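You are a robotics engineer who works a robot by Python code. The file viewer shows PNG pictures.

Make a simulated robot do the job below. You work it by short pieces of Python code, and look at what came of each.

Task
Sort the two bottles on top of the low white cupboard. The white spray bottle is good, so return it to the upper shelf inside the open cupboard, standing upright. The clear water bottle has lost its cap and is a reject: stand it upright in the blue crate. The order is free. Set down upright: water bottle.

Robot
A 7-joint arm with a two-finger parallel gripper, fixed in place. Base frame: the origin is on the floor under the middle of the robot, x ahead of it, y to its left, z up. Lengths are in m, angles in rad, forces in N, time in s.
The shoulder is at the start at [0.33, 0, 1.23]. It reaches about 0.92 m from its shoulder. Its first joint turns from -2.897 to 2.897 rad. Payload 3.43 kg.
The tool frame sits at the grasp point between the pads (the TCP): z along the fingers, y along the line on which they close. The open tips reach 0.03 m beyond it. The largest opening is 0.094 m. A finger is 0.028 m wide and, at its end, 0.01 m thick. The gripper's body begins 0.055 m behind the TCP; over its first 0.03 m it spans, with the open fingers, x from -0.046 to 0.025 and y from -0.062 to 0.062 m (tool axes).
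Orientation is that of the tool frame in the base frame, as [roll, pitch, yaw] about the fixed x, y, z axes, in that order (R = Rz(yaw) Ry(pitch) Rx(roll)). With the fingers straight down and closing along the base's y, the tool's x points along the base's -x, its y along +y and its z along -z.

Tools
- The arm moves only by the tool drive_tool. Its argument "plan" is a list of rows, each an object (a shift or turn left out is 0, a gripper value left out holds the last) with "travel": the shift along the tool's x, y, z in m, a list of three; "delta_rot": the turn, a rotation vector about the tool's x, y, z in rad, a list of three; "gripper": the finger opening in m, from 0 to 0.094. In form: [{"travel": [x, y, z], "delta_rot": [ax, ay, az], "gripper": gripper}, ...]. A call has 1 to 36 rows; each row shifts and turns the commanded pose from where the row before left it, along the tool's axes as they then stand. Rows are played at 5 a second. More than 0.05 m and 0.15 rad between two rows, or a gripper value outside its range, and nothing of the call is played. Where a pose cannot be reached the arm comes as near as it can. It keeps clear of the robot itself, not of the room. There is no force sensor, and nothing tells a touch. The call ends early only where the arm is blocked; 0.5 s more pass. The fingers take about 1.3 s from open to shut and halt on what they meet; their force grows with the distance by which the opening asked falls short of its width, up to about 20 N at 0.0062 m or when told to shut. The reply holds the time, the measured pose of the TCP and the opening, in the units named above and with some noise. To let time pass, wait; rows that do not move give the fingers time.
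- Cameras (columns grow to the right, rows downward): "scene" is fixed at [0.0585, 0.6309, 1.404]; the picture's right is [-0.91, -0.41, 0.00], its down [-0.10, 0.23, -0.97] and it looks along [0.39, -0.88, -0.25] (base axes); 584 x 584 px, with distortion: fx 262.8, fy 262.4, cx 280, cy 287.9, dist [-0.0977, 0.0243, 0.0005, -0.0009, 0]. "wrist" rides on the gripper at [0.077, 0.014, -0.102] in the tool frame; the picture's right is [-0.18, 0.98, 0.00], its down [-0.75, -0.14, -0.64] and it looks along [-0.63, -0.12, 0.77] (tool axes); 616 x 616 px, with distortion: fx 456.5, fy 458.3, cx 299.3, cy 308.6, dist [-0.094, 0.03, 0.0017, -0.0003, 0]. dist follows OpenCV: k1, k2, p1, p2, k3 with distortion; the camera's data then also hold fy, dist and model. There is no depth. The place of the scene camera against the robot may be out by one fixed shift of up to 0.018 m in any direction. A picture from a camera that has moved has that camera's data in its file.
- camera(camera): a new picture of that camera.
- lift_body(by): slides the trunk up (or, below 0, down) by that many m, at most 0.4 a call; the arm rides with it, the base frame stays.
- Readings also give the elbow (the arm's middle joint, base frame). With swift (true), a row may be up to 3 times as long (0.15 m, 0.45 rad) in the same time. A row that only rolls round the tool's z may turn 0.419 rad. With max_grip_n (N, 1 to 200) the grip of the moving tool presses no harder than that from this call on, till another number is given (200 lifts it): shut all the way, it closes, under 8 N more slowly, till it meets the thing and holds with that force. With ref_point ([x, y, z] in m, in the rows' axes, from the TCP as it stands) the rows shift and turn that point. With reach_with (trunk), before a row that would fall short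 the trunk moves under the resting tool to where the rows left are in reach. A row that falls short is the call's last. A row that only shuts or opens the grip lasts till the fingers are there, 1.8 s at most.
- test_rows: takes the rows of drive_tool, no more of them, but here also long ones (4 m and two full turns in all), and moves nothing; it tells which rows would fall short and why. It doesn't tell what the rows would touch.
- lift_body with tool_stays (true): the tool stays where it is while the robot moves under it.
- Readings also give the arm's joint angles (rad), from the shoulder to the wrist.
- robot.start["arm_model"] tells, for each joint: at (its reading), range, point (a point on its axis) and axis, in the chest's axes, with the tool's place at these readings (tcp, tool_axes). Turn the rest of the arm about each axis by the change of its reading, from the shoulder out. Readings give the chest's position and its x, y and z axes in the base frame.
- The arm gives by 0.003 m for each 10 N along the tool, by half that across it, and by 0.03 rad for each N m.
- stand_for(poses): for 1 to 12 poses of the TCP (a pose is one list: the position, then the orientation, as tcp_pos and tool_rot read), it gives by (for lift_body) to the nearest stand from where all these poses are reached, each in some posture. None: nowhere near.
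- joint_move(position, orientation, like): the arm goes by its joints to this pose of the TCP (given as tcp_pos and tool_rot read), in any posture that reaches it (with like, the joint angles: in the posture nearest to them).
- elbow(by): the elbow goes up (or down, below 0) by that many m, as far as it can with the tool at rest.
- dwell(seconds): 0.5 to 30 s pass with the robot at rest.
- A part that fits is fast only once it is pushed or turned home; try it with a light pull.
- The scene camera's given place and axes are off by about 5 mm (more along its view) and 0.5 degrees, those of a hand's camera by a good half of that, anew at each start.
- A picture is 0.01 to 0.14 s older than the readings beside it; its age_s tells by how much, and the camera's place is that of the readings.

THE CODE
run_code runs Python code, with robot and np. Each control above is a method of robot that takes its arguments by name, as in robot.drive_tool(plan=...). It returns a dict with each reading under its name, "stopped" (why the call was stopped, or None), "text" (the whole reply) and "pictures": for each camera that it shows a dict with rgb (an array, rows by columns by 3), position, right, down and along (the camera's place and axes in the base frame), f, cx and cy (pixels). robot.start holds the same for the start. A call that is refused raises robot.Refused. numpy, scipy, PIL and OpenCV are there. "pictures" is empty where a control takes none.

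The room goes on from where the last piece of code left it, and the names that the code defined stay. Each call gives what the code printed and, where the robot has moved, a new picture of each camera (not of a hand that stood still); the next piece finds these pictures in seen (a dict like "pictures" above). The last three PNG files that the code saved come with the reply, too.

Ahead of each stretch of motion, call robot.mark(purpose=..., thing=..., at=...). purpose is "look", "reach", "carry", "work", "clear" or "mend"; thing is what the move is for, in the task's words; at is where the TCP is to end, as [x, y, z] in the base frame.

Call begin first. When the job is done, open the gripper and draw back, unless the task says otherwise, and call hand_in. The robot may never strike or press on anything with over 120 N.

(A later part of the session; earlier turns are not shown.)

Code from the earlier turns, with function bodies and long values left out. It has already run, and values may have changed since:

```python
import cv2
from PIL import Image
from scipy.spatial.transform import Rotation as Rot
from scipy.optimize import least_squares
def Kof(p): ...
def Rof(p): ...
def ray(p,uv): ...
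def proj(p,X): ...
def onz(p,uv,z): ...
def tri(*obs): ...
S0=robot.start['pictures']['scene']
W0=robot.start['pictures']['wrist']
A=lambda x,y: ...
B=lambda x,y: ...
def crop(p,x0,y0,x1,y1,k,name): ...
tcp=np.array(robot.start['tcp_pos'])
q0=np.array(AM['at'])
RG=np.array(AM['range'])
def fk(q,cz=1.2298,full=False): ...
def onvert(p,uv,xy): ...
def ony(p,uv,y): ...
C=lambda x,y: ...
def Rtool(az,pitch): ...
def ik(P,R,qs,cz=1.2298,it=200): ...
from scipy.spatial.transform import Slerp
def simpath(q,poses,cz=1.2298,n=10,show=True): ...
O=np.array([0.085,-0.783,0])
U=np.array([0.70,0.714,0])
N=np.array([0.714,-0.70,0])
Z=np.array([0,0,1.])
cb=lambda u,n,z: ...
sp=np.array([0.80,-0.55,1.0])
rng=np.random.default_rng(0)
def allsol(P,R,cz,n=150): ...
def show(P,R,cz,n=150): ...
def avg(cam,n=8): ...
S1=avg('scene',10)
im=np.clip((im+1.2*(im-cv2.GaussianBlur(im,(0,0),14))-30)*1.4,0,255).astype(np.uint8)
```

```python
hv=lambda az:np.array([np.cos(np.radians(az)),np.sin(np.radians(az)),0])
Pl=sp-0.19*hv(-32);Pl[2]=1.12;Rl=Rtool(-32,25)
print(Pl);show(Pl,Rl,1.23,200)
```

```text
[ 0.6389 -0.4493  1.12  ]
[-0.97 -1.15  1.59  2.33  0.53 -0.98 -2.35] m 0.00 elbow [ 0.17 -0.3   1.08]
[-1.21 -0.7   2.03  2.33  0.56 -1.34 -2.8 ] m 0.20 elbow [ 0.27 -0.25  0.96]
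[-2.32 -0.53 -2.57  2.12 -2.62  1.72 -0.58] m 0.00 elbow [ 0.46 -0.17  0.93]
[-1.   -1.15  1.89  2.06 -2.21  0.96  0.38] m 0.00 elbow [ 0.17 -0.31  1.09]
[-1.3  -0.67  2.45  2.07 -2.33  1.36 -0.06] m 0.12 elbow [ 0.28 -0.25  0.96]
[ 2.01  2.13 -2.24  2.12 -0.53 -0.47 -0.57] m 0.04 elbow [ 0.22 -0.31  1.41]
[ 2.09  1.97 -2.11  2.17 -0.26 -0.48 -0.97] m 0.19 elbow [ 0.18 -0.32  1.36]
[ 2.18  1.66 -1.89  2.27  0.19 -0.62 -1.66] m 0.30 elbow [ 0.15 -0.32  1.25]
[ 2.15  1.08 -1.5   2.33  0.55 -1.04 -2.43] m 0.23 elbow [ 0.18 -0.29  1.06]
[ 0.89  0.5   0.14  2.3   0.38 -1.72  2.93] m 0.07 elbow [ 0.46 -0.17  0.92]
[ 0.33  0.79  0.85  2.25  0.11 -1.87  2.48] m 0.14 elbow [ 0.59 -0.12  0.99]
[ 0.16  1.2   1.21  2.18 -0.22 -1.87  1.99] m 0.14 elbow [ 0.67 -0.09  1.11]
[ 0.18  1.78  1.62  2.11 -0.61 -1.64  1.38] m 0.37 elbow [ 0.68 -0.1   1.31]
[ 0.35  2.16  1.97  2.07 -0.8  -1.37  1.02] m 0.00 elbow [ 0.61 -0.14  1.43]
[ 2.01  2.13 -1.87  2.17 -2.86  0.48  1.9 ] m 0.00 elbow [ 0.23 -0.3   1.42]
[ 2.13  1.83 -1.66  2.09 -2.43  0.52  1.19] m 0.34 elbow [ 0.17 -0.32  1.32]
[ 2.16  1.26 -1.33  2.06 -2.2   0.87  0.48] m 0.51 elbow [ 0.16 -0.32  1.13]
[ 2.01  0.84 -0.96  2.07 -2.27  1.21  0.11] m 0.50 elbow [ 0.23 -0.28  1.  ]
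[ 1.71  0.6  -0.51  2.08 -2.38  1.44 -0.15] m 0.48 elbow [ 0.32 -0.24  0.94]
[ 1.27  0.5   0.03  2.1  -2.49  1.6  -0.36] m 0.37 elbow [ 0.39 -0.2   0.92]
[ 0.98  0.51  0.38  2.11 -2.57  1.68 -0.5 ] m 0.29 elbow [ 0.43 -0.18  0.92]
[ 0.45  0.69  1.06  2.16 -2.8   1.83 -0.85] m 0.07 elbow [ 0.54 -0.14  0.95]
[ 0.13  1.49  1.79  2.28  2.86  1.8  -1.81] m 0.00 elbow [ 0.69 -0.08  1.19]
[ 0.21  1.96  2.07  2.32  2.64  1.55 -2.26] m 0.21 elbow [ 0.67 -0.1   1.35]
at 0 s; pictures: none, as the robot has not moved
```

```python
Pl=sp-0.17*hv(-35);Pl[2]=1.10;Rl=Rtool(-35,18)
for seed in ([0.33,0.79,0.85,2.25,0.11,-1.87,2.48],[0.2,1.0,1.1,2.2,-0.1,-1.8,2.2],[0.6,0.6,0.5,2.25,0.2,-1.7,2.7]):
    ql,e=ik(Pl,Rl,seed);print('ql',np.round(ql,2),e)
    for t in np.linspace(0,1,9):
        T,p,a=fk(q0+(ql-q0)*t,full=True);print('  tcp',np.round(T[:3,3],2),'z',np.round(T[:3,2],2),'elb',np.round(p[3],2),'wr',np.round(p[5],2))
    q=simpath(ql,[(sp-0.01*Z,Rtool(-30,15)),(sp+0.14*Z,Rtool(-30,15)),(np.array([0.5,-0.57,1.14]),Rtool(-55,15)),(cb(0.27,-0.09,1.05),Rtool(-80,15)),(cb(0.27,-0.09,0.85),Rtool(-75,15)),(cb(0.27,-0.09,0.65),Rtool(-75,15),1.03),(cb(0.33,0.11,0.62),Rtool(-70,15),1.03)])
```

```text
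ql [ 0.2   0.7   0.94  2.25  0.16 -1.61  2.5 ] 1.8929852537977542e-06
  tcp [ 0.12 -0.53  1.16] z [-0.  0. -1.] elb [ 0.42 -0.35  1.31] wr [ 0.12 -0.53  1.36]
  tcp [ 0.08 -0.52  1.14] z [-0.51  0.1  -0.85] elb [ 0.46 -0.35  1.26] wr [ 0.18 -0.54  1.32]
  tcp [ 0.06 -0.53  1.18] z [-0.88  0.05 -0.47] elb [ 0.51 -0.33  1.22] wr [ 0.24 -0.54  1.27]
  tcp [ 0.1  -0.56  1.25] z [-0.98 -0.17  0.03] elb [ 0.55 -0.3   1.17] wr [ 0.3  -0.52  1.24]
  tcp [ 0.19 -0.6   1.3 ] z [-0.77 -0.48  0.43] elb [ 0.57 -0.26  1.12] wr [ 0.35 -0.5   1.21]
  tcp [ 0.33 -0.62  1.32] z [-0.31 -0.74  0.6 ] elb [ 0.59 -0.22  1.08] wr [ 0.4  -0.47  1.19]
  tcp [ 0.48 -0.6   1.28] z [ 0.22 -0.85  0.49] elb [ 0.6  -0.17  1.03] wr [ 0.44 -0.43  1.18]
  tcp [ 0.6  -0.54  1.2 ] z [ 0.63 -0.77  0.14] elb [ 0.59 -0.12  0.99] wr [ 0.47 -0.39  1.17]
  tcp [ 0.66 -0.45  1.1 ] z [ 0.78 -0.55 -0.31] elb [ 0.57 -0.08  0.96] wr [ 0.5  -0.34  1.16]
[ 0.8  -0.55  0.99] q [ 0.34  0.78  0.9   1.55  0.32 -1.09  2.25] err 0.000 elbow [ 0.58 -0.12  0.98] wrist [ 0.63 -0.45  1.04]
[ 0.8  -0.55  1.14] q [ 0.38  0.99  0.8   1.64  0.13 -1.32  2.39] err 0.000 elbow [ 0.62 -0.14  1.05] wrist [ 0.63 -0.45  1.19]
[ 0.5  -0.57  1.14] q [ 0.57  0.88  0.96  2.14  0.09 -1.6   2.4 ] err 0.000 elbow [ 0.57 -0.19  1.01] wrist [ 0.39 -0.41  1.19]
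[ 0.21  -0.527  1.05 ] q [ 0.89  0.71  1.27  2.28  0.31 -1.61  2.28] err 0.000 elbow [ 0.46 -0.22  0.96] wrist [ 0.18 -0.33  1.1 ]
[ 0.21  -0.527  0.85 ] q [ 0.69  0.49  1.65  1.93  0.7  -1.31  1.95] err 0.000 elbow [ 0.44 -0.14  0.9 ] wrist [ 0.16 -0.34  0.9 ]
[ 0.21  -0.527  0.65 ] q [ 0.69  0.49  1.65  1.93  0.7  -1.31  1.95] err 0.000 elbow [ 0.44 -0.14  0.7 ] wrist [ 0.16 -0.34  0.7 ]
[ 0.395 -0.624  0.62 ] q [ 0.57  0.68  1.54  1.62  0.52 -0.97  1.83] err 0.000 elbow [ 0.51 -0.16  0.74] wrist [ 0.33 -0.44  0.67]
ql [ 0.09  0.97  1.19  2.22  0.02 -1.67  2.2 ] 5.526729169694512e-08
  tcp [ 0.12 -0.53  1.16] z [-0.  0. -1.] elb [ 0.42 -0.35  1.31] wr [ 0.12 -0.53  1.36]
  tcp [ 0.09 -0.52  1.14] z [-0.48  0.09 -0.87] elb [ 0.47 -0.34  1.28] wr [ 0.19 -0.54  1.32]
  tcp [ 0.08 -0.53  1.17] z [-0.85  0.03 -0.52] elb [ 0.52 -0.32  1.24] wr [ 0.25 -0.54  1.28]
  tcp [ 0.11 -0.57  1.23] z [-0.98 -0.21 -0.08] elb [ 0.56 -0.29  1.2 ] wr [ 0.31 -0.52  1.24]
  tcp [ 0.2  -0.61  1.27] z [-0.8  -0.53  0.3 ] elb [ 0.6  -0.25  1.17] wr [ 0.36 -0.5   1.21]
  tcp [ 0.33 -0.63  1.29] z [-0.37 -0.8   0.47] elb [ 0.62 -0.21  1.13] wr [ 0.41 -0.47  1.19]
  tcp [ 0.48 -0.61  1.26] z [ 0.14 -0.91  0.38] elb [ 0.64 -0.16  1.1 ] wr [ 0.45 -0.43  1.18]
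  tcp [ 0.59 -0.55  1.18] z [ 0.57 -0.82  0.08] elb [ 0.64 -0.11  1.06] wr [ 0.48 -0.39  1.17]
  tcp [ 0.66 -0.45  1.1 ] z [ 0.78 -0.55 -0.31] elb [ 0.64 -0.06  1.03] wr [ 0.5  -0.34  1.16]
[ 0.8  -0.55  0.99] q [ 0.26  0.96  1.19  1.53  0.22 -1.16  2.02] err 0.000 elbow [ 0.62 -0.11  1.03] wrist [ 0.63 -0.45  1.04]
[ 0.8  -0.55  1.14] q [ 0.28  1.17  1.05  1.62 -0.   -1.35  2.18] err 0.000 elbow [ 0.66 -0.13  1.1 ] wrist [ 0.63 -0.45  1.19]
[ 0.5  -0.57  1.14] q [ 0.48  1.1   1.16  2.12 -0.03 -1.63  2.14] err 0.000 elbow [ 0.61 -0.19  1.08] wrist [ 0.39 -0.41  1.19]
[ 0.21  -0.527  1.05 ] q [ 0.88  0.96  1.42  2.25  0.2  -1.7   2.03] err 0.000 elbow [ 0.5  -0.26  1.02] wrist [ 0.18 -0.33  1.1 ]
[ 0.21  -0.527  0.85 ] q [ 0.82  0.75  1.77  1.91  0.56 -1.5   1.72] err 0.000 elbow [ 0.47 -0.21  0.95] wrist [ 0.16 -0.34  0.9 ]
[ 0.21  -0.527  0.65 ] q [ 0.82  0.75  1.77  1.91  0.56 -1.49  1.72] err 0.000 elbow [ 0.47 -0.21  0.75] wrist [ 0.16 -0.34  0.7 ]
[ 0.395 -0.624  0.62 ] q [ 0.64  0.89  1.73  1.61  0.45 -1.1   1.59] err 0.000 elbow [ 0.54 -0.2   0.79] wrist [ 0.33 -0.44  0.67]
ql [ 0.48  0.48  0.55  2.27  0.26 -1.52  2.77] 1.7273503331654548e-07
  tcp [ 0.12 -0.53  1.16] z [-0.  0. -1.] elb [ 0.42 -0.35  1.31] wr [ 0.12 -0.53  1.36]
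  tcp [ 0.06 -0.51  1.15] z [-0.54  0.12 -0.83] elb [ 0.45 -0.35  1.26] wr [ 0.17 -0.53  1.32]
  tcp [ 0.03 -0.51  1.21] z [-0.91  0.1  -0.39] elb [ 0.49 -0.34  1.2 ] wr [ 0.22 -0.53  1.29]
  tcp [ 0.06 -0.54  1.3 ] z [-0.98 -0.08  0.15] elb [ 0.51 -0.31  1.14] wr [ 0.27 -0.52  1.26]
  tcp [ 0.17 -0.57  1.36] z [-0.72 -0.37  0.58] elb [ 0.53 -0.28  1.09] wr [ 0.32 -0.5   1.24]
  tcp [ 0.32 -0.6   1.38] z [-0.23 -0.63  0.74] elb [ 0.54 -0.24  1.04] wr [ 0.37 -0.47  1.22]
  tcp [ 0.48 -0.59  1.32] z [ 0.29 -0.76  0.58] elb [ 0.54 -0.2   0.99] wr [ 0.42 -0.44  1.2 ]
  tcp [ 0.6  -0.54  1.22] z [ 0.67 -0.72  0.18] elb [ 0.52 -0.15  0.95] wr [ 0.46 -0.39  1.18]
  tcp [ 0.66 -0.45  1.1 ] z [ 0.78 -0.55 -0.31] elb [ 0.5  -0.11  0.92] wr [ 0.5  -0.34  1.16]
[ 0.8  -0.55  0.99] q [ 0.54  0.62  0.52  1.56  0.4  -0.99  2.49] err 0.000 elbow [ 0.53 -0.14  0.95] wrist [ 0.63 -0.45  1.04]
[ 0.8  -0.55  1.14] q [ 0.57  0.84  0.46  1.67  0.25 -1.27  2.64] err 0.000 elbow [ 0.57 -0.17  1.01] wrist [ 0.63 -0.45  1.19]
[ 0.5  -0.57  1.14] q [ 0.77  0.66  0.65  2.16  0.21 -1.53  2.67] err 0.000 elbow [ 0.5  -0.19  0.96] wrist [ 0.39 -0.41  1.19]
[ 0.21  -0.527  1.05 ] q [ 1.03  0.43  0.97  2.29  0.41 -1.46  2.57] err 0.000 elbow [ 0.39 -0.16  0.9 ] wrist [ 0.18 -0.33  1.1 ]
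[ 0.21  -0.527  0.85 ] q [ 0.8   0.    1.12  1.95  0.81 -0.88  2.37] err 0.000 elbow [ 0.32 -0.04  0.86] wrist [ 0.16 -0.34  0.9 ]
[ 0.21  -0.527  0.65 ] q [ 0.8   0.    1.12  1.95  0.81 -0.88  2.37] err 0.000 elbow [ 0.32 -0.04  0.66] wrist [ 0.16 -0.34  0.7 ]
[ 0.395 -0.624  0.62 ] q [ 0.7   0.3   0.98  1.62  0.55 -0.68  2.33] err 0.000 elbow [ 0.41 -0.11  0.68] wrist [ 0.33 -0.44  0.67]
at 0 s; pictures: none, as the robot has not moved
```

```python
Pl=sp-0.18*hv(-35);Pl[2]=1.10;Rl=Rtool(-35,15)
ql,e=ik(Pl,Rl,[0.13,0.85,1.08,2.23,0.08,-1.65,2.33]);print(ql,e)
eul=lambda R:[float(v) for v in Rot.from_matrix(R).as_euler('xyz')]
robot.mark(purpose='reach',thing='white spray bottle',at=[0.80,-0.55,0.99])
r=robot.joint_move(position=[float(v) for v in Pl],orientation=eul(Rl),like=[float(v) for v in ql])
print(r['text'])
```

```text
[ 0.0977  0.8203  1.1402  2.2772  0.1524 -1.6352  2.3225] 4.783684902127475e-06
Traceback (most recent call last):
  File "code10", line 6, in <module>
    r=robot.joint_move(position=[float(v) for v in Pl],orientation=eul(Rl),like=[float(v) for v in ql])
Refused: it found no way there; nothing moved
at 0 s; pictures: scene, wrist
```

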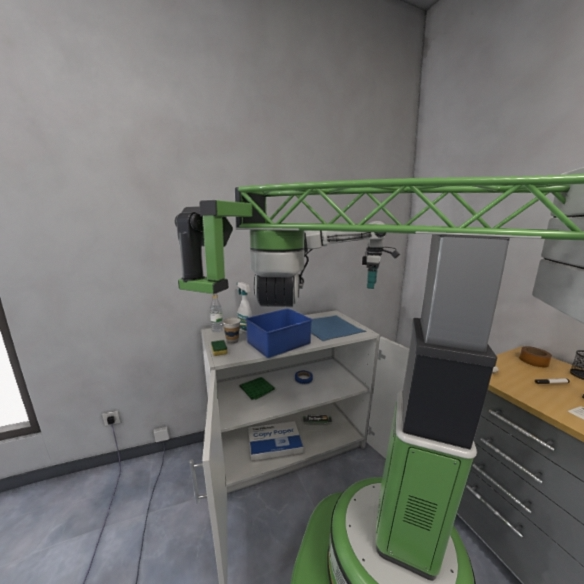

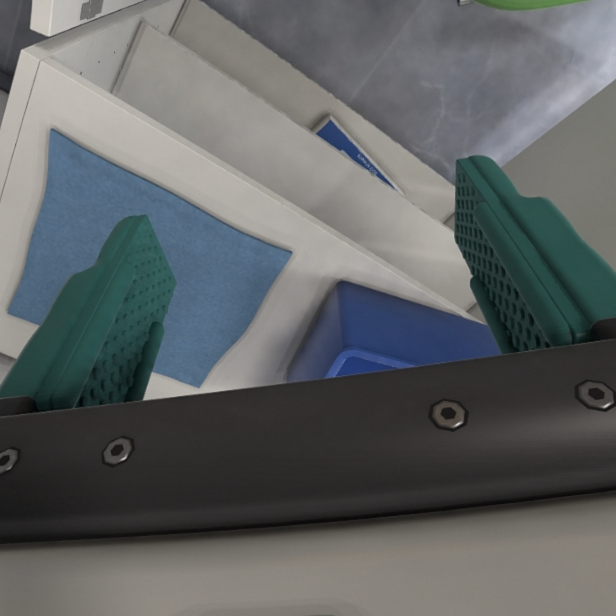

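```python
def cur(r): return np.array(r['tcp_pos']),Rot.from_euler('xyz',r['tool_rot']).as_matrix()
def onerow(P0,R0,P1,R1): return {'travel':[float(v) for v in R0.T@(P1-P0)],'delta_rot':[float(v) for v in Rot.from_matrix(R0.T@R1).as_rotvec()]}
P0,R0=cur(robot.start)
def dev(qa,qb,cz=1.2298):
    ps=np.array([fk(qa+(qb-qa)*t,cz)[:3,3] for t in np.linspace(0,1,41)]);a,b=ps[0],ps[-1];d=b-a
    t=np.clip((ps-a)@d/(d@d),0,1);return np.linalg.norm(ps-a-t[:,None]*d,axis=1).max(),np.linalg.norm(ps-a-np.linspace(0,1,41)[:,None]*d,axis=1).max(),min(a[2],b[2])-ps[:,2].min()
print(dev(q0,ql))
print(robot.test_rows(plan=[onerow(P0,R0,Pl,Rl)])['text'])
print(robot.stand_for(poses=[[*map(float,Pl),*eul(Rl)]]))
```

```text
(np.float64(0.19485603541108779), np.float64(0.26389629358286637), np.float64(0.0))
would fall short: row 1 (row 1: joint 5 at its end (1 is at the shoulder); short by 0.12 m and 0.576 rad; another posture of the arm reaches the last pose; with reach_with the robot looks for a place from which the rows are in reach)
{'stopped': None, 'text': 'by: 0.0', 'by': 0.0, 'pictures': {}}
at 0 s; pictures: scene, wrist
```

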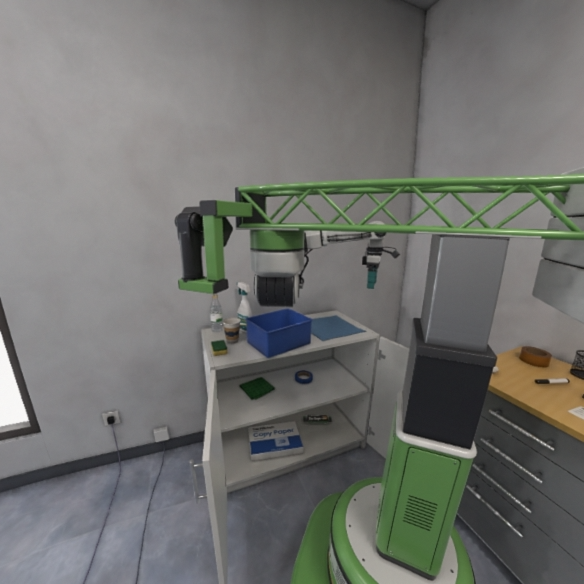

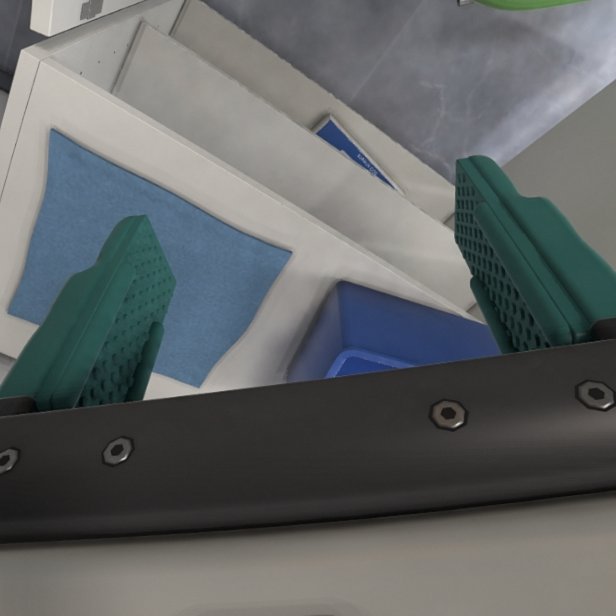

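```python
for az,pit,back,zz in [(-35,15,0.18,1.10),(-35,20,0.16,1.13),(-45,20,0.16,1.13),(-25,20,0.16,1.13),(-35,25,0.15,1.15),(-45,25,0.15,1.15)]:
    P=sp-back*hv(az);P[2]=zz;R=Rtool(az,pit)
    print(az,pit,back,zz)
    for seed in ([0.33,0.7,0.8,2.25,0.11,-1.7,2.55],[0.1,0.85,1.1,2.2,0.1,-1.7,2.3],[0.1,1.1,1.25,2.2,-0.1,-1.7,2.05],[0.1,1.4,1.45,2.2,-0.3,-1.7,1.7]):
        q,e=ik(P,R,seed);T,p,a=fk(q,full=True);print('   ',np.round(q,2),'%.3f'%e,np.round(dev(q0,q),3),np.round(p[3],2))
```

```text
-35 15 0.18 1.1
    [ 0.22  0.59  0.91  2.3   0.24 -1.55  2.57] 0.000 [0.21  0.283 0.   ] [ 0.54 -0.08  0.94]
    [ 0.09  0.84  1.16  2.28  0.14 -1.64  2.3 ] 0.000 [0.194 0.263 0.   ] [ 0.61 -0.06  0.99]
    [ 0.06  1.09  1.33  2.25  0.02 -1.69  2.03] 0.000 [0.186 0.258 0.   ] [ 0.66 -0.05  1.07]
    [ 0.08  1.42  1.52  2.21 -0.15 -1.7   1.68] 0.000 [0.176 0.259 0.   ] [ 0.69 -0.07  1.17]
-35 20 0.16 1.13
    [ 0.31  0.73  0.78  2.22  0.11 -1.68  2.58] 0.000 [0.247 0.311 0.   ] [ 0.58 -0.11  0.97]
    [ 0.17  0.93  1.01  2.19 -0.01 -1.71  2.34] 0.000 [0.227 0.289 0.   ] [ 0.63 -0.08  1.02]
    [ 0.11  1.15  1.19  2.16 -0.15 -1.71  2.09] 0.000 [0.214 0.277 0.   ] [ 0.67 -0.07  1.09]
    [ 0.08  1.46  1.4   2.12 -0.33 -1.65  1.76] 0.000 [0.198 0.269 0.   ] [ 0.69 -0.07  1.19]
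-45 20 0.16 1.13
    [ 0.15  0.69  0.76  2.23 -0.15 -1.51  2.72] 0.000 [0.238 0.291 0.   ] [ 0.58 -0.07  0.96]
    [-0.    0.91  1.02  2.21 -0.24 -1.5   2.45] 0.000 [0.212 0.264 0.   ] [ 0.63 -0.03  1.02]
    [-0.07  1.14  1.21  2.19 -0.31 -1.46  2.19] 0.000 [0.196 0.25  0.   ] [ 0.67 -0.01  1.09]
    [-0.09  1.47  1.41  2.18 -0.4  -1.38  1.85] 0.000 [0.176 0.241 0.   ] [ 0.7 -0.   1.2]
-25 20 0.16 1.13
    [ 0.46  0.8   0.8   2.13  0.33 -1.83  2.46] 0.000 [0.261 0.331 0.   ] [ 0.57 -0.15  0.99]
    [ 0.35  0.97  1.    2.1   0.17 -1.89  2.25] 0.000 [0.247 0.313 0.   ] [ 0.62 -0.14  1.04]
    [ 0.28  1.17  1.18  2.06 -0.01 -1.91  2.01] 0.000 [0.236 0.302 0.   ] [ 0.65 -0.13  1.1 ]
    [ 0.26  1.45  1.39  2.01 -0.27 -1.87  1.69] 0.000 [0.221 0.294 0.   ] [ 0.68 -0.13  1.19]
-35 25 0.15 1.15
    [ 0.36  0.83  0.7   2.15  0.01 -1.78  2.59] 0.000 [0.274 0.329 0.   ] [ 0.59 -0.13  1.  ]
    [ 0.23  0.99  0.91  2.12 -0.13 -1.78  2.37] 0.000 [0.253 0.307 0.   ] [ 0.64 -0.1   1.05]
    [ 0.15  1.19  1.1   2.09 -0.28 -1.74  2.13] 0.000 [0.236 0.291 0.   ] [ 0.67 -0.08  1.11]
    [ 0.1   1.48  1.32  2.05 -0.47 -1.64  1.82] 0.000 [0.216 0.278 0.   ] [ 0.69 -0.07  1.21]
-45 25 0.15 1.15
    [ 0.23  0.79  0.67  2.16 -0.23 -1.64  2.72] 0.000 [0.265 0.313 0.   ] [ 0.6  -0.09  0.99]
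    [ 0.08  0.98  0.92  2.14 -0.34 -1.59  2.48] 0.000 [0.239 0.285 0.002] [ 0.65 -0.05  1.04]
    [-0.02  1.19  1.11  2.11 -0.44 -1.51  2.25] 0.000 [0.219 0.268 0.002] [ 0.68 -0.03  1.11]
    [-0.07  1.5   1.34  2.09 -0.56 -1.38  1.94] 0.000 [0.196 0.253 0.001] [ 0.7  -0.01  1.21]
at 0 s; pictures: none, as the robot has not moved
```

```python
def fore(q,cz=1.2298):
    T,p,a=fk(q,cz,True);w5=p[4]+a[4]*((p[5]-p[4])@a[4]);return p[3],p[4],w5,p[5]
for az,pit,back,zz in [(-35,10,0.19,1.07),(-40,10,0.19,1.07),(-45,10,0.19,1.07),(-40,8,0.19,1.05),(-30,12,0,0.995),(-45,12,0,0.995)]:
    P=sp-back*hv(az);P[2]=zz;R=Rtool(az,pit)
    print(az,pit,back,zz)
    for seed in ([0.33,0.7,0.8,2.25,0.11,-1.7,2.55],[0.1,0.85,1.1,2.2,0.1,-1.7,2.3],[0.1,1.1,1.25,2.2,-0.1,-1.7,2.05]):
        q,e=ik(P,R,seed);print('   ',np.round(q,2),'%.3f'%e,np.round(dev(q0,q),3),*np.round(fore(q),2))
```

```text
-35 10 0.19 1.07
    [ 0.11  0.45  1.03  2.32  0.38 -1.37  2.56] 0.000 [0.174 0.252 0.   ] [ 0.5  -0.05  0.9 ] [ 0.52 -0.14  0.97] [ 0.52 -0.28  1.14] [ 0.48 -0.33  1.11]
    [ 0.    0.76  1.31  2.3   0.31 -1.53  2.26] 0.000 [0.163 0.235 0.   ] [ 0.59 -0.04  0.97] [ 0.58 -0.14  1.02] [ 0.51 -0.3   1.15] [ 0.48 -0.33  1.11]
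    [ 0.01  1.04  1.47  2.28  0.2  -1.65  1.97] 0.000 [0.162 0.239 0.   ] [ 0.65 -0.04  1.05] [ 0.62 -0.14  1.08] [ 0.5  -0.31  1.16] [ 0.48 -0.33  1.11]
-40 10 0.19 1.07
    [-0.01  0.41  1.03  2.33  0.22 -1.26  2.67] 0.000 [0.166 0.234 0.   ] [ 0.49 -0.03  0.9 ] [ 0.53 -0.12  0.96] [ 0.54 -0.26  1.13] [ 0.5  -0.3   1.11]
    [-0.12  0.75  1.33  2.33  0.2  -1.4   2.31] 0.000 [0.152 0.216 0.   ] [ 0.59 -0.    0.96] [ 0.59 -0.1   1.01] [ 0.53 -0.27  1.15] [ 0.5  -0.3   1.11]
    [-0.11  1.03  1.48  2.32  0.14 -1.5   2.01] 0.000 [0.15  0.221 0.   ] [ 0.65 -0.    1.04] [ 0.63 -0.11  1.07] [ 0.53 -0.28  1.16] [ 0.5  -0.3   1.11]
-45 10 0.19 1.07
    [-0.12  0.38  1.03  2.32  0.03 -1.15  2.79] 0.000 [0.161 0.217 0.   ] [ 0.49 -0.01  0.89] [ 0.53 -0.1   0.95] [ 0.57 -0.23  1.13] [ 0.52 -0.27  1.11]
    [-0.24  0.75  1.35  2.33  0.06 -1.26  2.36] 0.000 [0.143 0.198 0.   ] [0.59 0.03 0.96] [ 0.6  -0.07  1.01] [ 0.56 -0.25  1.15] [ 0.52 -0.27  1.11]
    [-0.22  1.04  1.5   2.33  0.06 -1.33  2.05] 0.000 [0.14  0.203 0.   ] [0.65 0.03 1.04] [ 0.64 -0.07  1.07] [ 0.55 -0.26  1.16] [ 0.52 -0.27  1.11]
-40 8 0.19 1.05
    [-0.09  0.33  1.11  2.31  0.27 -1.13  2.69] 0.000 [0.147 0.213 0.   ] [ 0.47 -0.02  0.88] [ 0.5  -0.11  0.94] [ 0.54 -0.26  1.11] [ 0.5  -0.3   1.08]
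    [-0.18  0.71  1.42  2.31  0.28 -1.32  2.27] 0.000 [0.138 0.201 0.   ] [0.58 0.01 0.95] [ 0.58 -0.1   1.  ] [ 0.53 -0.27  1.13] [ 0.5  -0.3   1.08]
    [-0.13  1.    1.56  2.31  0.24 -1.45  1.97] 0.000 [0.14  0.211 0.   ] [0.65 0.   1.03] [ 0.62 -0.1   1.06] [ 0.52 -0.28  1.14] [ 0.5  -0.3   1.08]
-30 12 0 0.995
    [ 0.38  0.72  0.82  1.56  0.4  -1.03  2.29] 0.000 [0.247 0.327 0.   ] [ 0.56 -0.12  0.97] [ 0.61 -0.22  0.99] [ 0.66 -0.42  1.09] [ 0.63 -0.45  1.04]
    [ 0.27  0.88  1.1   1.55  0.32 -1.12  2.07] 0.000 [0.23  0.302 0.   ] [ 0.61 -0.11  1.01] [ 0.64 -0.22  1.02] [ 0.65 -0.43  1.09] [ 0.63 -0.45  1.04]
    [ 0.24  1.04  1.31  1.53  0.23 -1.18  1.88] 0.000 [0.222 0.291 0.   ] [ 0.64 -0.11  1.05] [ 0.66 -0.22  1.05] [ 0.65 -0.44  1.1 ] [ 0.63 -0.45  1.04]
-45 12 0 0.995
    [ 0.24  0.71  0.86  1.56  0.07 -0.77  2.55] 0.000 [0.219 0.292 0.   ] [ 0.58 -0.09  0.96] [ 0.63 -0.18  0.98] [ 0.7  -0.38  1.07] [ 0.66 -0.41  1.04]
    [ 0.13  0.89  1.16  1.56  0.08 -0.82  2.25] 0.000 [0.197 0.265 0.   ] [ 0.62 -0.07  1.01] [ 0.66 -0.18  1.02] [ 0.69 -0.39  1.09] [ 0.66 -0.41  1.04]
    [ 0.11  1.05  1.36  1.56  0.08 -0.86  2.01] 0.000 [0.187 0.254 0.   ] [ 0.65 -0.07  1.05] [ 0.68 -0.18  1.05] [ 0.69 -0.4   1.09] [ 0.66 -0.41  1.04]
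at 0 s; pictures: none, as the robot has not moved
```

```python
Pl=sp-0.19*hv(-38);Pl[2]=1.07;Rl=Rtool(-38,10)
ql,e=ik(Pl,Rl,[-0.07,0.8,1.35,2.32,0.23,-1.46,2.24]);print(ql,e,dev(q0,ql))
robot.mark(purpose='reach',thing='white spray bottle',at=[0.80,-0.55,0.99])
r=robot.joint_move(position=[float(v) for v in Pl],orientation=eul(Rl),like=[float(v) for v in ql])
print(r['text'])
```

```text
[-0.0765  0.7957  1.3507  2.3196  0.2339 -1.4713  2.24  ] 7.080161891980787e-08 (np.float64(0.1556833819124494), np.float64(0.2237457295243734), np.float64(0.0))
time_s: 5.4
tcp_pos: [0.6494, -0.432, 1.0705]
tool_rot: [3.13, -1.393, -0.651]
opening: 0.094
joint angles: [0.236, 1.84, 1.972, 2.231, -0.22, -1.648, 1.065]
elbow: [0.6755, -0.1172, 1.3146]
trunk travel left (down, up): [-0.425, 0.185]
chest position: [0.3297, 0.0001, 1.2296]
chest axes: [[1.0, 0.0, -0.0002], [0.0, 1.0, 0.0], [0.0002, 0.0, 1.0]]
at 5 s; pictures: scene, wrist
```

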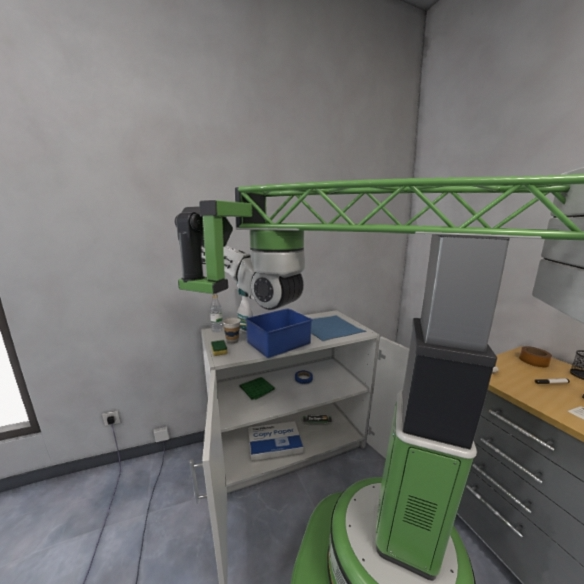

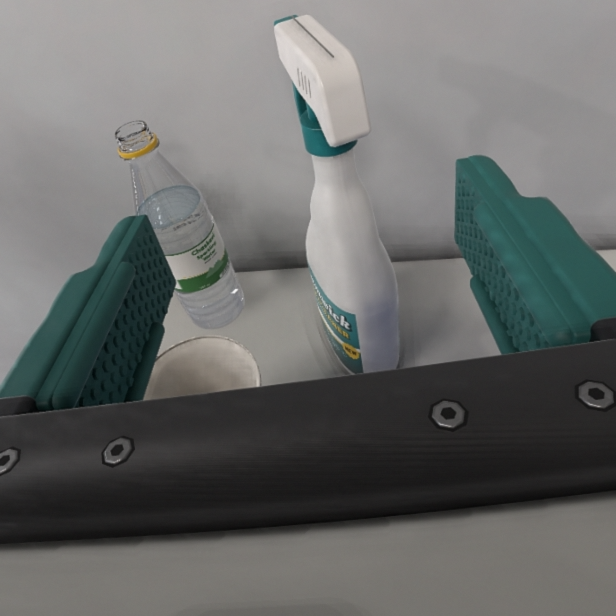

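```python
W1=avg('wrist',5);S2=avg('scene',5)
print({k:v for k,v in W1.items() if k!='rgb'})
crop(W1,250,0,430,200,6,'a.png');crop(W1,270,130,430,390,5,'b.png');crop(W1,90,100,290,400,4,'c.png')
```

```text
{'position': array([ 0.573 , -0.3906,  1.1649]), 'right': array([-0.6294, -0.7563, -0.1781]), 'down': array([-0.5184,  0.5795, -0.6289]), 'along': array([ 0.5789, -0.3035, -0.7568]), 'f': 456.5, 'cx': 299.3, 'cy': 308.6, 'fy': 458.3, 'dist': array([-0.094 ,  0.03  ,  0.0017, -0.0003,  0.    ]), 'model': 'radial', 'age_s': 0.028}
at 5 s; pictures: a.png, b.png, c.png
```

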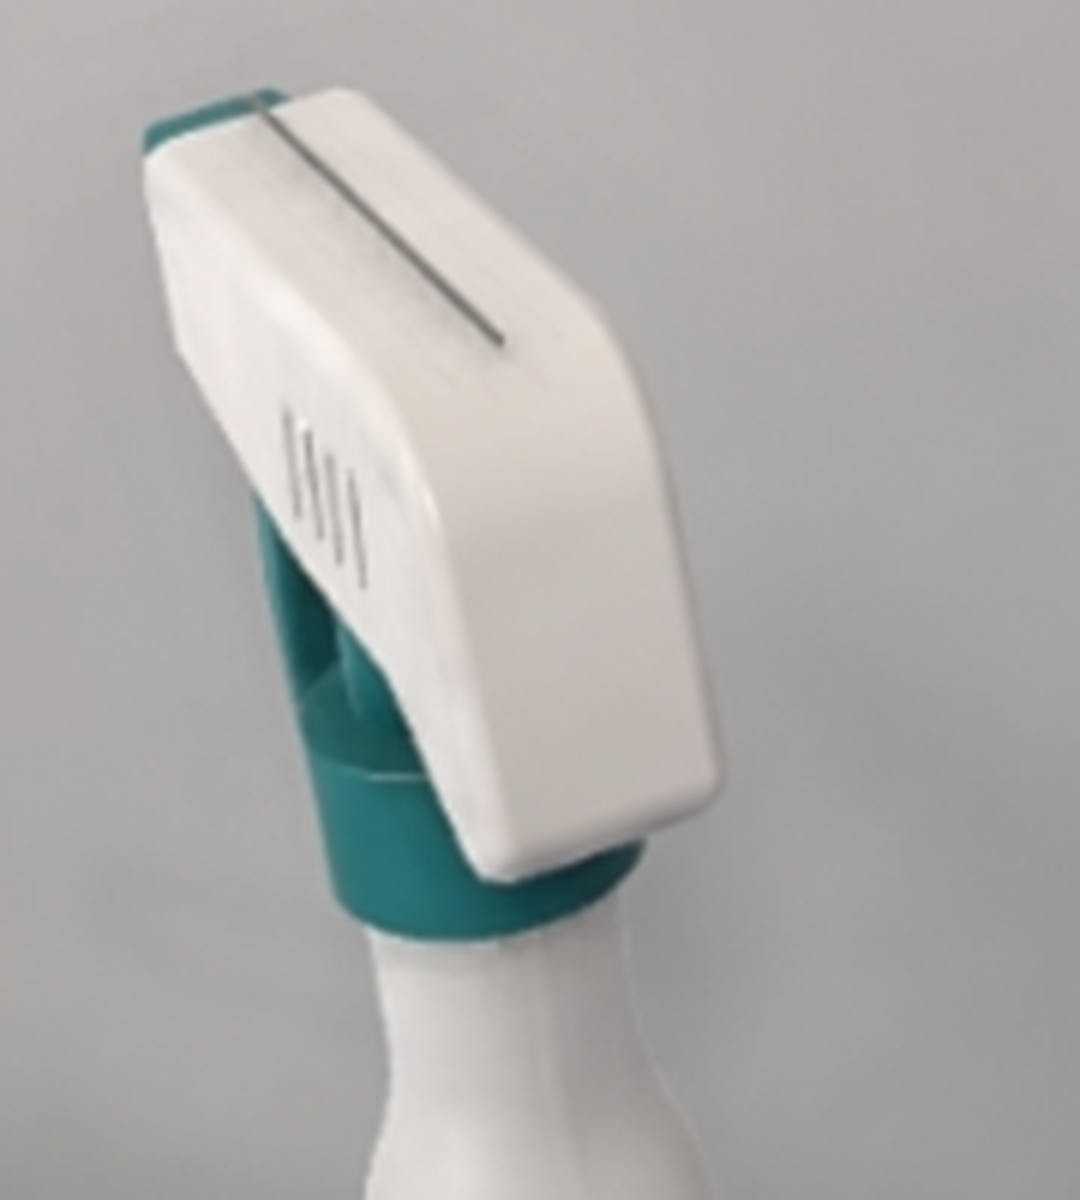

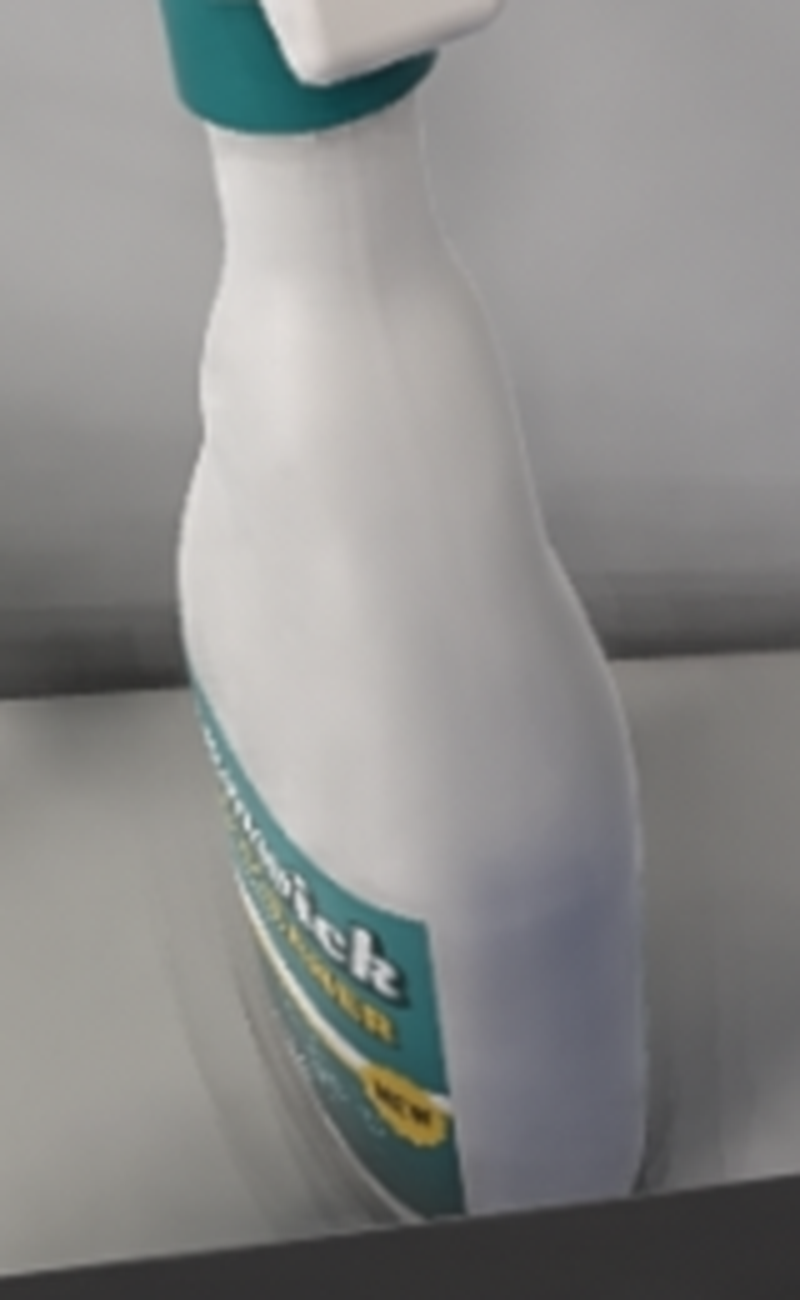

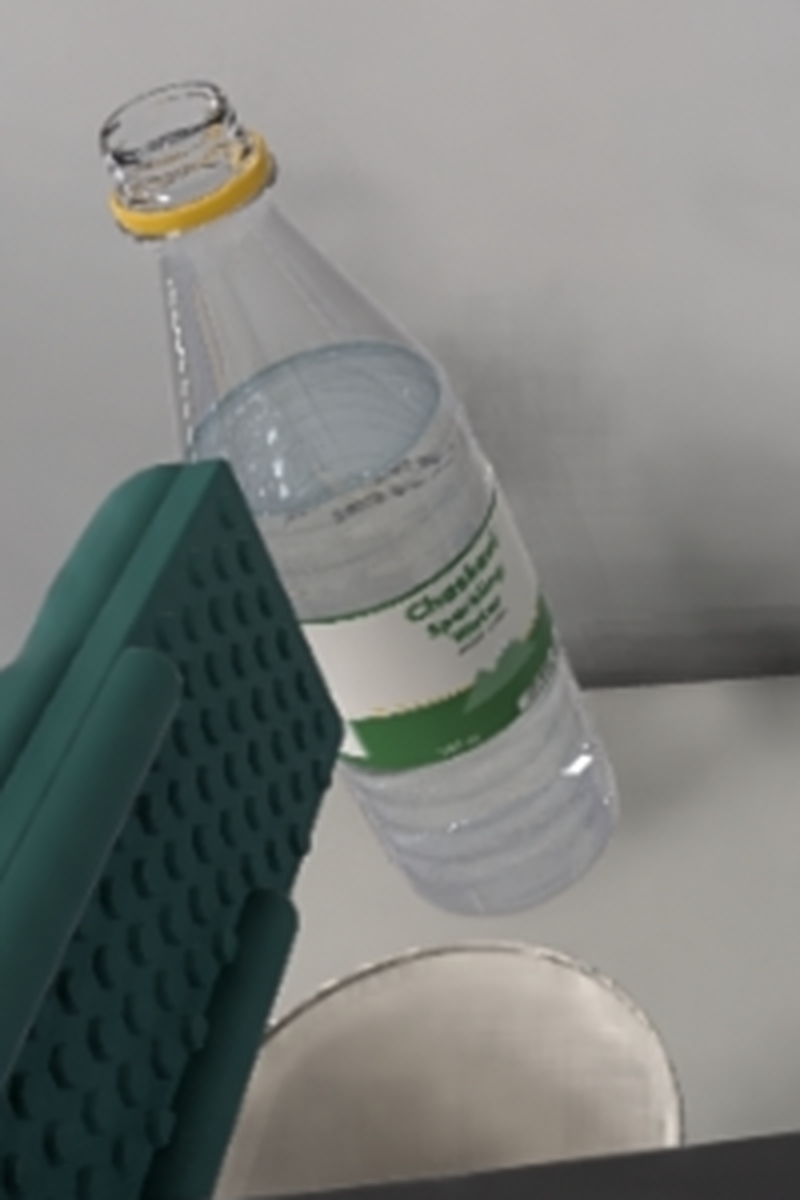

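```python
def cp(x0,y0,k): return lambda x,y:(x0+(x+.5)/k-.5,y0+(y+.5)/k-.5)
Sa=cp(200,275,16);Wa=cp(250,0,6);Wb=cp(270,130,5);Wc=cp(90,100,4)
obs={'cloth fr':[(0,A(1303,497)),(1,(51,128))],'cloth fl':[(0,A(1003,566)),(1,(291,252))],'cloth br':[(0,A(1097,388)),(1,(8,313))],
'corner':[(0,A(1395,522)),(1,(22,48))],'crate b':[(0,A(914,580)),(1,(340,281))],'shelf fr':[(0,B(795,487)),(1,(144,22))],
'collar bot':[(0,Sa(708,322)),(2,Wa(490,858))],'nozzle top':[(0,Sa(622,112)),(2,Wa(255,112))],'ring':[(0,Sa(242,350)),(2,Wc(192,182))],'wbase':[(0,Sa(275,878)),(2,Wc(510,822))]}
cams=[S0,W0,W1];Rt=[None,R0,cur(r)[1]]
def adj(p,dp,dr):
    p=dict(p);R=Rot.from_rotvec(dr).as_matrix();p['position']=np.array(p['position'])+dp
    for k in('right','down','along'):p[k]=R@np.array(p[k])
    return p
def camsof(x): return [adj(S0,x[:3],x[3:6])]+[adj(cams[i],Rt[i]@x[6:9],Rt[i]@x[9:12]) for i in(1,2)]
X0=np.concatenate([tri(*[(cams[i],uv) for i,uv in o])[0] for o in obs.values()])
def res(x):
    cs=camsof(x);e=[x[:3]/0.011,x[3:6]/0.006,x[6:9]/0.002,x[9:12]/0.004];Xs=x[12:].reshape(-1,3)
    for X,o in zip(Xs,obs.values()):
        for i,uv in o:e.append((proj(cs[i],X)[0]-uv)/(0.6 if i==0 else 1.5))
    e.append((proj(cs[0],tcp+[0,.052,-.03])[0]-(370.2,288.2))/0.6)
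    zs=Xs[[0,1,2,3,4,9],2];e.append((zs-zs.mean())/0.003)
    return np.concatenate(e)
sol=least_squares(res,np.r_[np.zeros(12),X0]);print(sol.cost,sol.x[:12])
for n,X in zip(obs,sol.x[12:].reshape(-1,3)):print(n,X)
Sc,W0c,W1c=camsof(sol.x);calx=sol.x[:12].copy()
```

```text
4.684061976548773 [-0.0112  0.0009 -0.0022 -0.0012 -0.0009 -0.0051 -0.0016 -0.0003 -0.
 -0.0002 -0.001   0.0007]
cloth fr [ 0.1466 -0.7909  0.8033]
cloth fl [ 0.3397 -0.5811  0.8026]
cloth br [ 0.3591 -0.9789  0.8035]
corner [ 0.0731 -0.7816  0.8016]
crate b [ 0.3921 -0.5295  0.8036]
shelf fr [ 0.0991 -0.781   0.4251]
collar bot [ 0.7907 -0.5615  1.0012]
nozzle top [ 0.8325 -0.5779  1.0682]
ring [ 0.9234 -0.4749  1.0003]
wbase [ 0.9224 -0.4756  0.8025]
at 5 s; pictures: none, as the robot has not moved
```

```python
spxy=np.array([0.7907,-0.5615])
a=onz(W1c,Wa(255,105),1.068);b=onz(W1c,Wa(502,343),1.068);print(a,b,np.degrees(np.arctan2(*(a-b)[[1,0]])))
a=onz(W1c,Wa(490,880),1.025);b=onz(W1c,Wa(720,795),1.025);print('back',a,b,np.linalg.norm(a-b),np.degrees(np.arctan2(*(a-b)[[1,0]]))-90)
def prof(p,xy,l,r_):
    a=onvert(p,l,xy);b=onvert(p,r_,xy);return np.round((a+b)/2,4),round(float(np.linalg.norm(a-b)),4)
for n,l,r_ in [('collar',Wa(335,890),Wa(646,835)),('neck',Wb(212,140),Wb(418,105)),('neck low',Wb(226,255),Wb(440,218)),('bulb',Wb(202,375),Wb(500,325)),('sh',Wb(180,570),Wb(540,515)),('body',Wb(215,790),Wb(625,720))]:
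    print(n,prof(W1c,spxy,l,r_))
print('collar top near',onvert(W1c,Wa(400,777),spxy-0.016*hv(-25)[:2]), 'bot near',onvert(W1c,Wa(470,938),spxy-0.016*hv(-35)[:2]))
for n,a in [('nozzle',Sa(585,140)),('trig tip',Sa(635,310)),('back low',Sa(790,275)),('neckL',Sa(672,350)),('neckR',Sa(742,350)),('L',Sa(592,600)),('R',Sa(828,620))]:
    o,d=ray(Sc,a);h=hv(-20);nn=np.array([-h[1],h[0],0]);t=((np.r_[spxy,0]-o)@nn)/(d@nn);X=o+t*d;print(n,X,(X[:2]-spxy)@h[:2])
wxy=np.array([0.923,-0.4752])
for n,l,r_ in [('mouth',Wc(100,145),Wc(228,100)),('ring',Wc(110,212),Wc(272,155)),('below',Wc(163,255),Wc(275,208)),('water',Wc(192,465),Wc(445,378)),('low',Wc(385,860),Wc(615,775))]:
    print(n,prof(W1c,wxy,l,r_))
print('back edge',onz(W1c,(240,272),0.802),onz(W1c,(460,257),0.802),onz(W1c,(610,250),0.802))
for zc in (0.90,0.91):print('cup',[onz(W1c,Wc(*a),zc) for a in [(270,1030),(480,942),(680,1110)]])
print(onvert(Sc,Sa(512,735),(0.77,-0.40)))
```

```text
[ 0.8351 -0.5799  1.068 ] [ 0.7622 -0.5485  1.068 ] -23.276259953548617
back [ 0.7559 -0.5337  1.025 ] [ 0.7483 -0.5567  1.025 ] 0.024206909077719777 -18.40697784926492
collar (array([ 0.7899, -0.5607,  1.0013]), 0.0349)
neck (array([ 0.7903, -0.5608,  0.9929]), 0.0283)
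neck low (array([ 0.7901, -0.5609,  0.9744]), 0.0306)
bulb (array([ 0.7893, -0.5604,  0.955 ]), 0.0444)
sh (array([ 0.79  , -0.5574,  0.9185]), 0.0577)
body (array([ 0.7858, -0.56  ,  0.8694]), 0.0723)
collar top near [ 0.7831 -0.5454  1.0214] bot near [ 0.7802 -0.5489  1.0016]
nozzle [ 0.8522 -0.5839  1.0544] 0.06550013510515414
trig tip [ 0.8288 -0.5754  0.997 ] 0.0405602239189131
back low [ 0.7477 -0.5458  1.0263] -0.04578934788243665
neckL [ 0.8098 -0.5684  0.9865] 0.02028561393801235
neckR [ 0.7731 -0.5551  0.9944] -0.01868319371902387
L [ 0.86   -0.5867  0.8804] 0.07370736070966256
R [ 0.7342 -0.5409  0.9068] -0.060166455305107606
mouth (array([ 0.9226, -0.4749,  1.0139]), 0.0257)
ring (array([ 0.9224, -0.4745,  1.0009]), 0.0333)
below (array([ 0.9226, -0.4753,  0.9893]), 0.0242)
water (array([ 0.9203, -0.4766,  0.9413]), 0.058)
low (array([ 0.9202, -0.4739,  0.8076]), 0.0665)
back edge [ 0.9439 -0.5227  0.802 ] [ 0.7722 -0.6982  0.802 ] [ 0.6637 -0.8047  0.802 ]
cup [array([ 0.8202, -0.3913,  0.9   ]), array([ 0.8064, -0.4319,  0.9   ]), array([ 0.748 , -0.4374,  0.9   ])]
cup [array([ 0.8108, -0.3912,  0.91  ]), array([ 0.7976, -0.4303,  0.91  ]), array([ 0.7414, -0.4356,  0.91  ])]
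[ 0.7685 -0.401   0.9099]
at 5 s; pictures: none, as the robot has not moved
```

```python
from scipy.interpolate import PchipInterpolator, CubicSpline
def path(P0,R0,wps,v=0.18,w=0.5,ease=0.25):
    """wps: list of (P,R); corners are rounded; returns poses at 5 Hz with eased start and end"""
    Ps=[np.array(P0,float)]+[np.array(a[0],float) for a in wps];Rs=[R0]+[a[1] for a in wps]
    def ang(R):
        z=R[:,2];az=np.degrees(np.arctan2(z[1],z[0]));pi=-np.degrees(np.arcsin(z[2]))
        ro=np.degrees(Rot.from_matrix(Rtool(az,pi).T@R).as_rotvec()[2]);return [az,pi,ro]
    Y=np.array([np.r_[P,ang(R)] for P,R in zip(Ps,Rs)])
    ds=[max(np.linalg.norm(Ps[i+1]-Ps[i])/v,Rot.from_matrix(Rs[i].T@Rs[i+1]).magnitude()/w,1e-3) for i in range(len(wps))]
    s=np.r_[0,np.cumsum(ds)]
    f=PchipInterpolator(s,Y) if len(wps)>1 else (lambda t:Y[0]+(Y[1]-Y[0])*t/s[-1])
    ta=min(0.7,s[-1]);Tt=s[-1]+ta;n=max(2,int(np.ceil(Tt/0.2)));out=[]
    for t in np.linspace(0,Tt,n+1)[1:]:
        u=t*t/(2*ta) if t<ta else (s[-1]-(Tt-t)**2/(2*ta) if t>Tt-ta else t-ta/2)
        y=f(min(u,s[-1]));out.append((y[:3],Rtool(y[3],y[4])@Rot.from_rotvec([0,0,np.radians(y[5])]).as_matrix()))
    return out
def rows(P0,R0,poses,grip=None):
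    out=[]
    for i,(P,R) in enumerate(poses):
        d=onerow(P0,R0,P,R);P0,R0=P,R
        if grip is not None:d['gripper']=float(grip[i] if hasattr(grip,'__len__') else grip)
        out.append(d)
    return out
# room model in the cupboard's frame
fr=np.array([0.0731,-0.7816,0]);fl=onz(Sc,A(217,755),0.802);U=fl-fr;U[2]=0;Wd=np.linalg.norm(U);U/=Wd;N=np.array([U[1],-U[0],0]);O=fr
tocb=lambda X:np.array([(X-O)@U,(X-O)@N,X[2]])
print(U,Wd,[tocb(onz(W0c,uv,0.802)) for uv in [(42,60),(200,148),(300,207),(460,314)]])
print('shelf edge',[tocb(onz(W0c,uv,0.425)) for uv in [(144,22),(310,127),(440,221)]],tocb(onz(Sc,B(205,645),0.425)),tocb(onz(Sc,B(652,350),0.425)))
crT=np.array([onz(Sc,a,0.925) for a in [A(612,507),A(468,408),A(757,342),A(922,413)]]);print(crT,[tocb(x) for x in crT])
for n,a in [('tape',B(536,438)),('g1',B(279,464)),('g2',B(368,430)),('g3',B(420,472)),('g4',B(332,518))]:print(n,tocb(onz(Sc,a,0.43)))
print('doors',tocb(onz(Sc,B(145,765),0.8)),tocb(onz(Sc,B(845,268),0.8)),tocb(onz(Sc,B(950,313),0.8)))
G=cp(350,215,12)
for n,a in [('cam',G(600,472)),('cam top',G(548,402)),('blk',G(147,595)),('blk',G(150,495))]:
    print(n,R0.T@(ony(Sc,a,tcp[1]+0.014)-tcp))
print(np.round(fore(np.array(r['joint angles'])),3), fk(np.array(r['joint angles']))[:3,3])
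crop(S2,180,230,330,370,8,'a.png')
```

```text
[0.7021 0.7121 0.    ] 0.9015824164077646 [array([ 0.0188, -0.0002,  0.802 ]), array([ 0.1827, -0.0045,  0.802 ]), array([ 0.3058, -0.0058,  0.802 ]), array([0.571 , 0.0036, 0.802 ])]
shelf edge [array([0.0193, 0.019 , 0.425 ]), array([0.3404, 0.012 , 0.425 ]), array([0.6742, 0.0176, 0.425 ])] [0.8791 0.0356 0.425 ] [-0.0083  0.4482  0.425 ]
[[ 0.5272 -0.3179  0.925 ]
 [ 0.698  -0.4298  0.925 ]
 [ 0.563  -0.6471  0.925 ]
 [ 0.3973 -0.5508  0.925 ]] [array([ 0.649 , -0.0023,  0.925 ]), array([0.6893, 0.1979, 0.925 ]), array([0.4398, 0.2544, 0.925 ]), array([0.3919, 0.0688, 0.925 ])]
tape [0.3176 0.2734 0.43  ]
g1 [0.7111 0.3555 0.43  ]
g2 [0.5571 0.3931 0.43  ]
g3 [0.5185 0.2593 0.43  ]
g4 [0.6711 0.2046 0.43  ]
doors [ 0.9763 -0.4573  0.8   ] [ 0.0161 -0.0281  0.8   ] [-0.0129 -0.1823  0.8   ]
cam [ 0.1026  0.014  -0.1165]
cam top [ 0.0838  0.014  -0.1391]
blk [-0.0445  0.0141 -0.0635]
blk [-0.046   0.0141 -0.0993]
[[ 0.673 -0.118  1.315]
 [ 0.628 -0.208  1.265]
 [ 0.479 -0.339  1.162]
 [ 0.491 -0.308  1.107]] [ 0.6495 -0.4326  1.0703]
at 5 s; pictures: a.png
```

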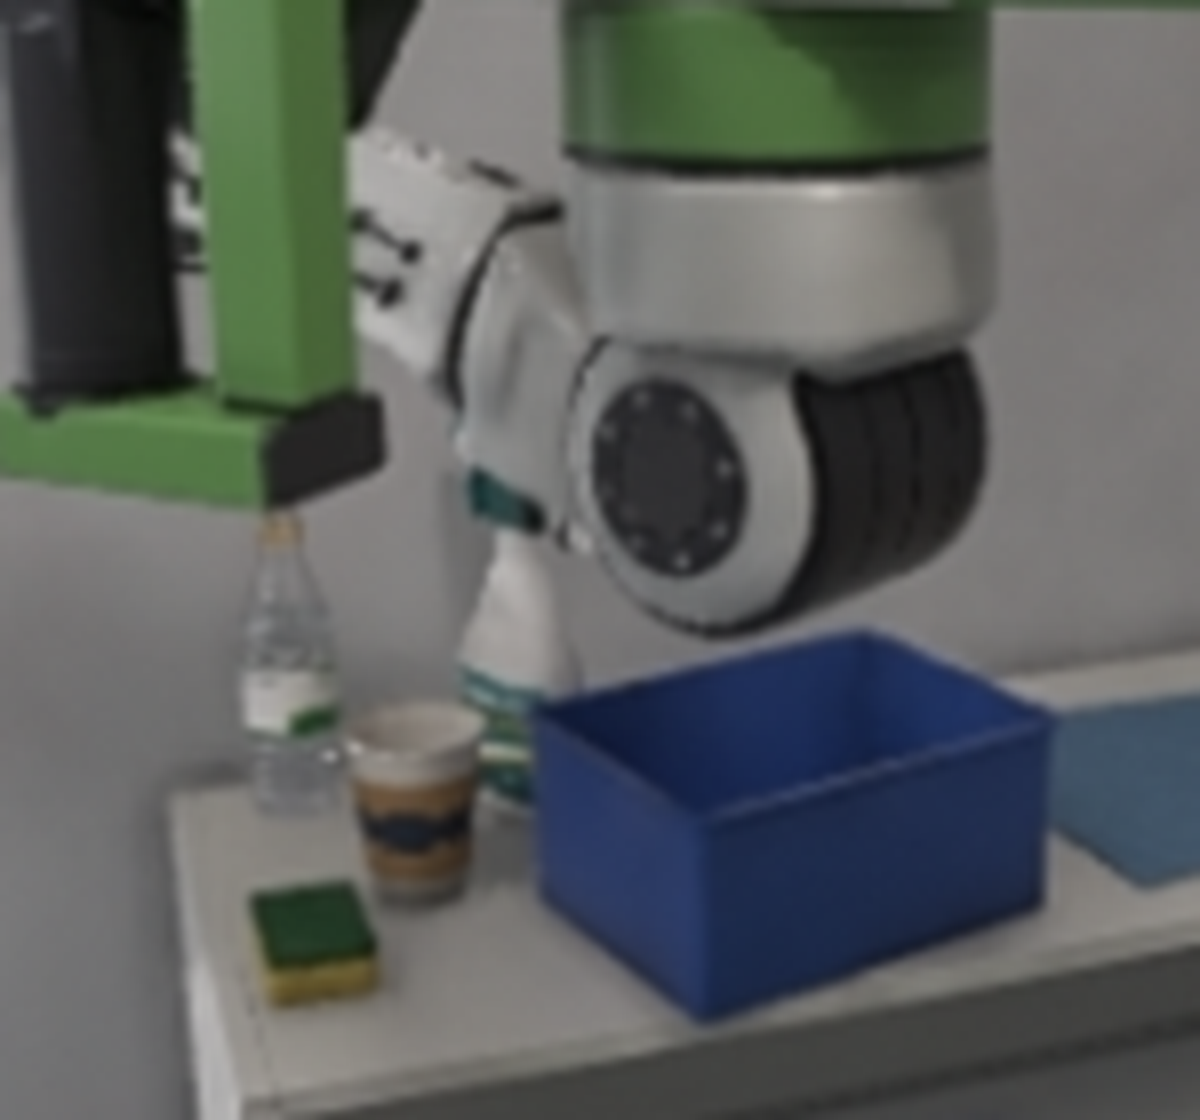

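```python
def go(wps,grip=None,v=0.18,w=0.5,test=True,**kw):
    global r
    P,R=cur(r);ps=path(P,R,wps,v,w);pl=rows(P,R,ps,grip)
    if test:
        t=robot.test_rows(plan=pl)['text'];print(len(pl),t)
        if 'short' in t and 'would fall short' in t: return None
    r=robot.drive_tool(plan=pl,**kw);print(r['text']);return r
Pg=np.array([0.7902,-0.5610,0.986]);Rg=Rtool(-26,8)
Pp=Pg-0.06*Rg[:,2]
go([(Pp,Rg)],grip=0.075)
```

```text
8 every row is in reach
time_s: 7.4
tcp_pos: [0.7388, -0.5365, 0.9945]
tool_rot: [-3.123, -1.433, -0.474]
opening: 0.0752
joint angles: [0.459, 1.599, 2.025, 1.581, -0.152, -1.511, 1.124]
elbow: [0.6463, -0.1946, 1.2229]
joints allow a turn about the tool's z of: [2.269, -5.411]
trunk travel left (down, up): [-0.425, 0.185]
chest position: [0.3296, -0.0001, 1.2287]
chest axes: [[1.0, 0.0, -0.0002], [0.0, 1.0, 0.0001], [0.0002, -0.0001, 1.0]]
at 7 s; pictures: scene, wrist
```

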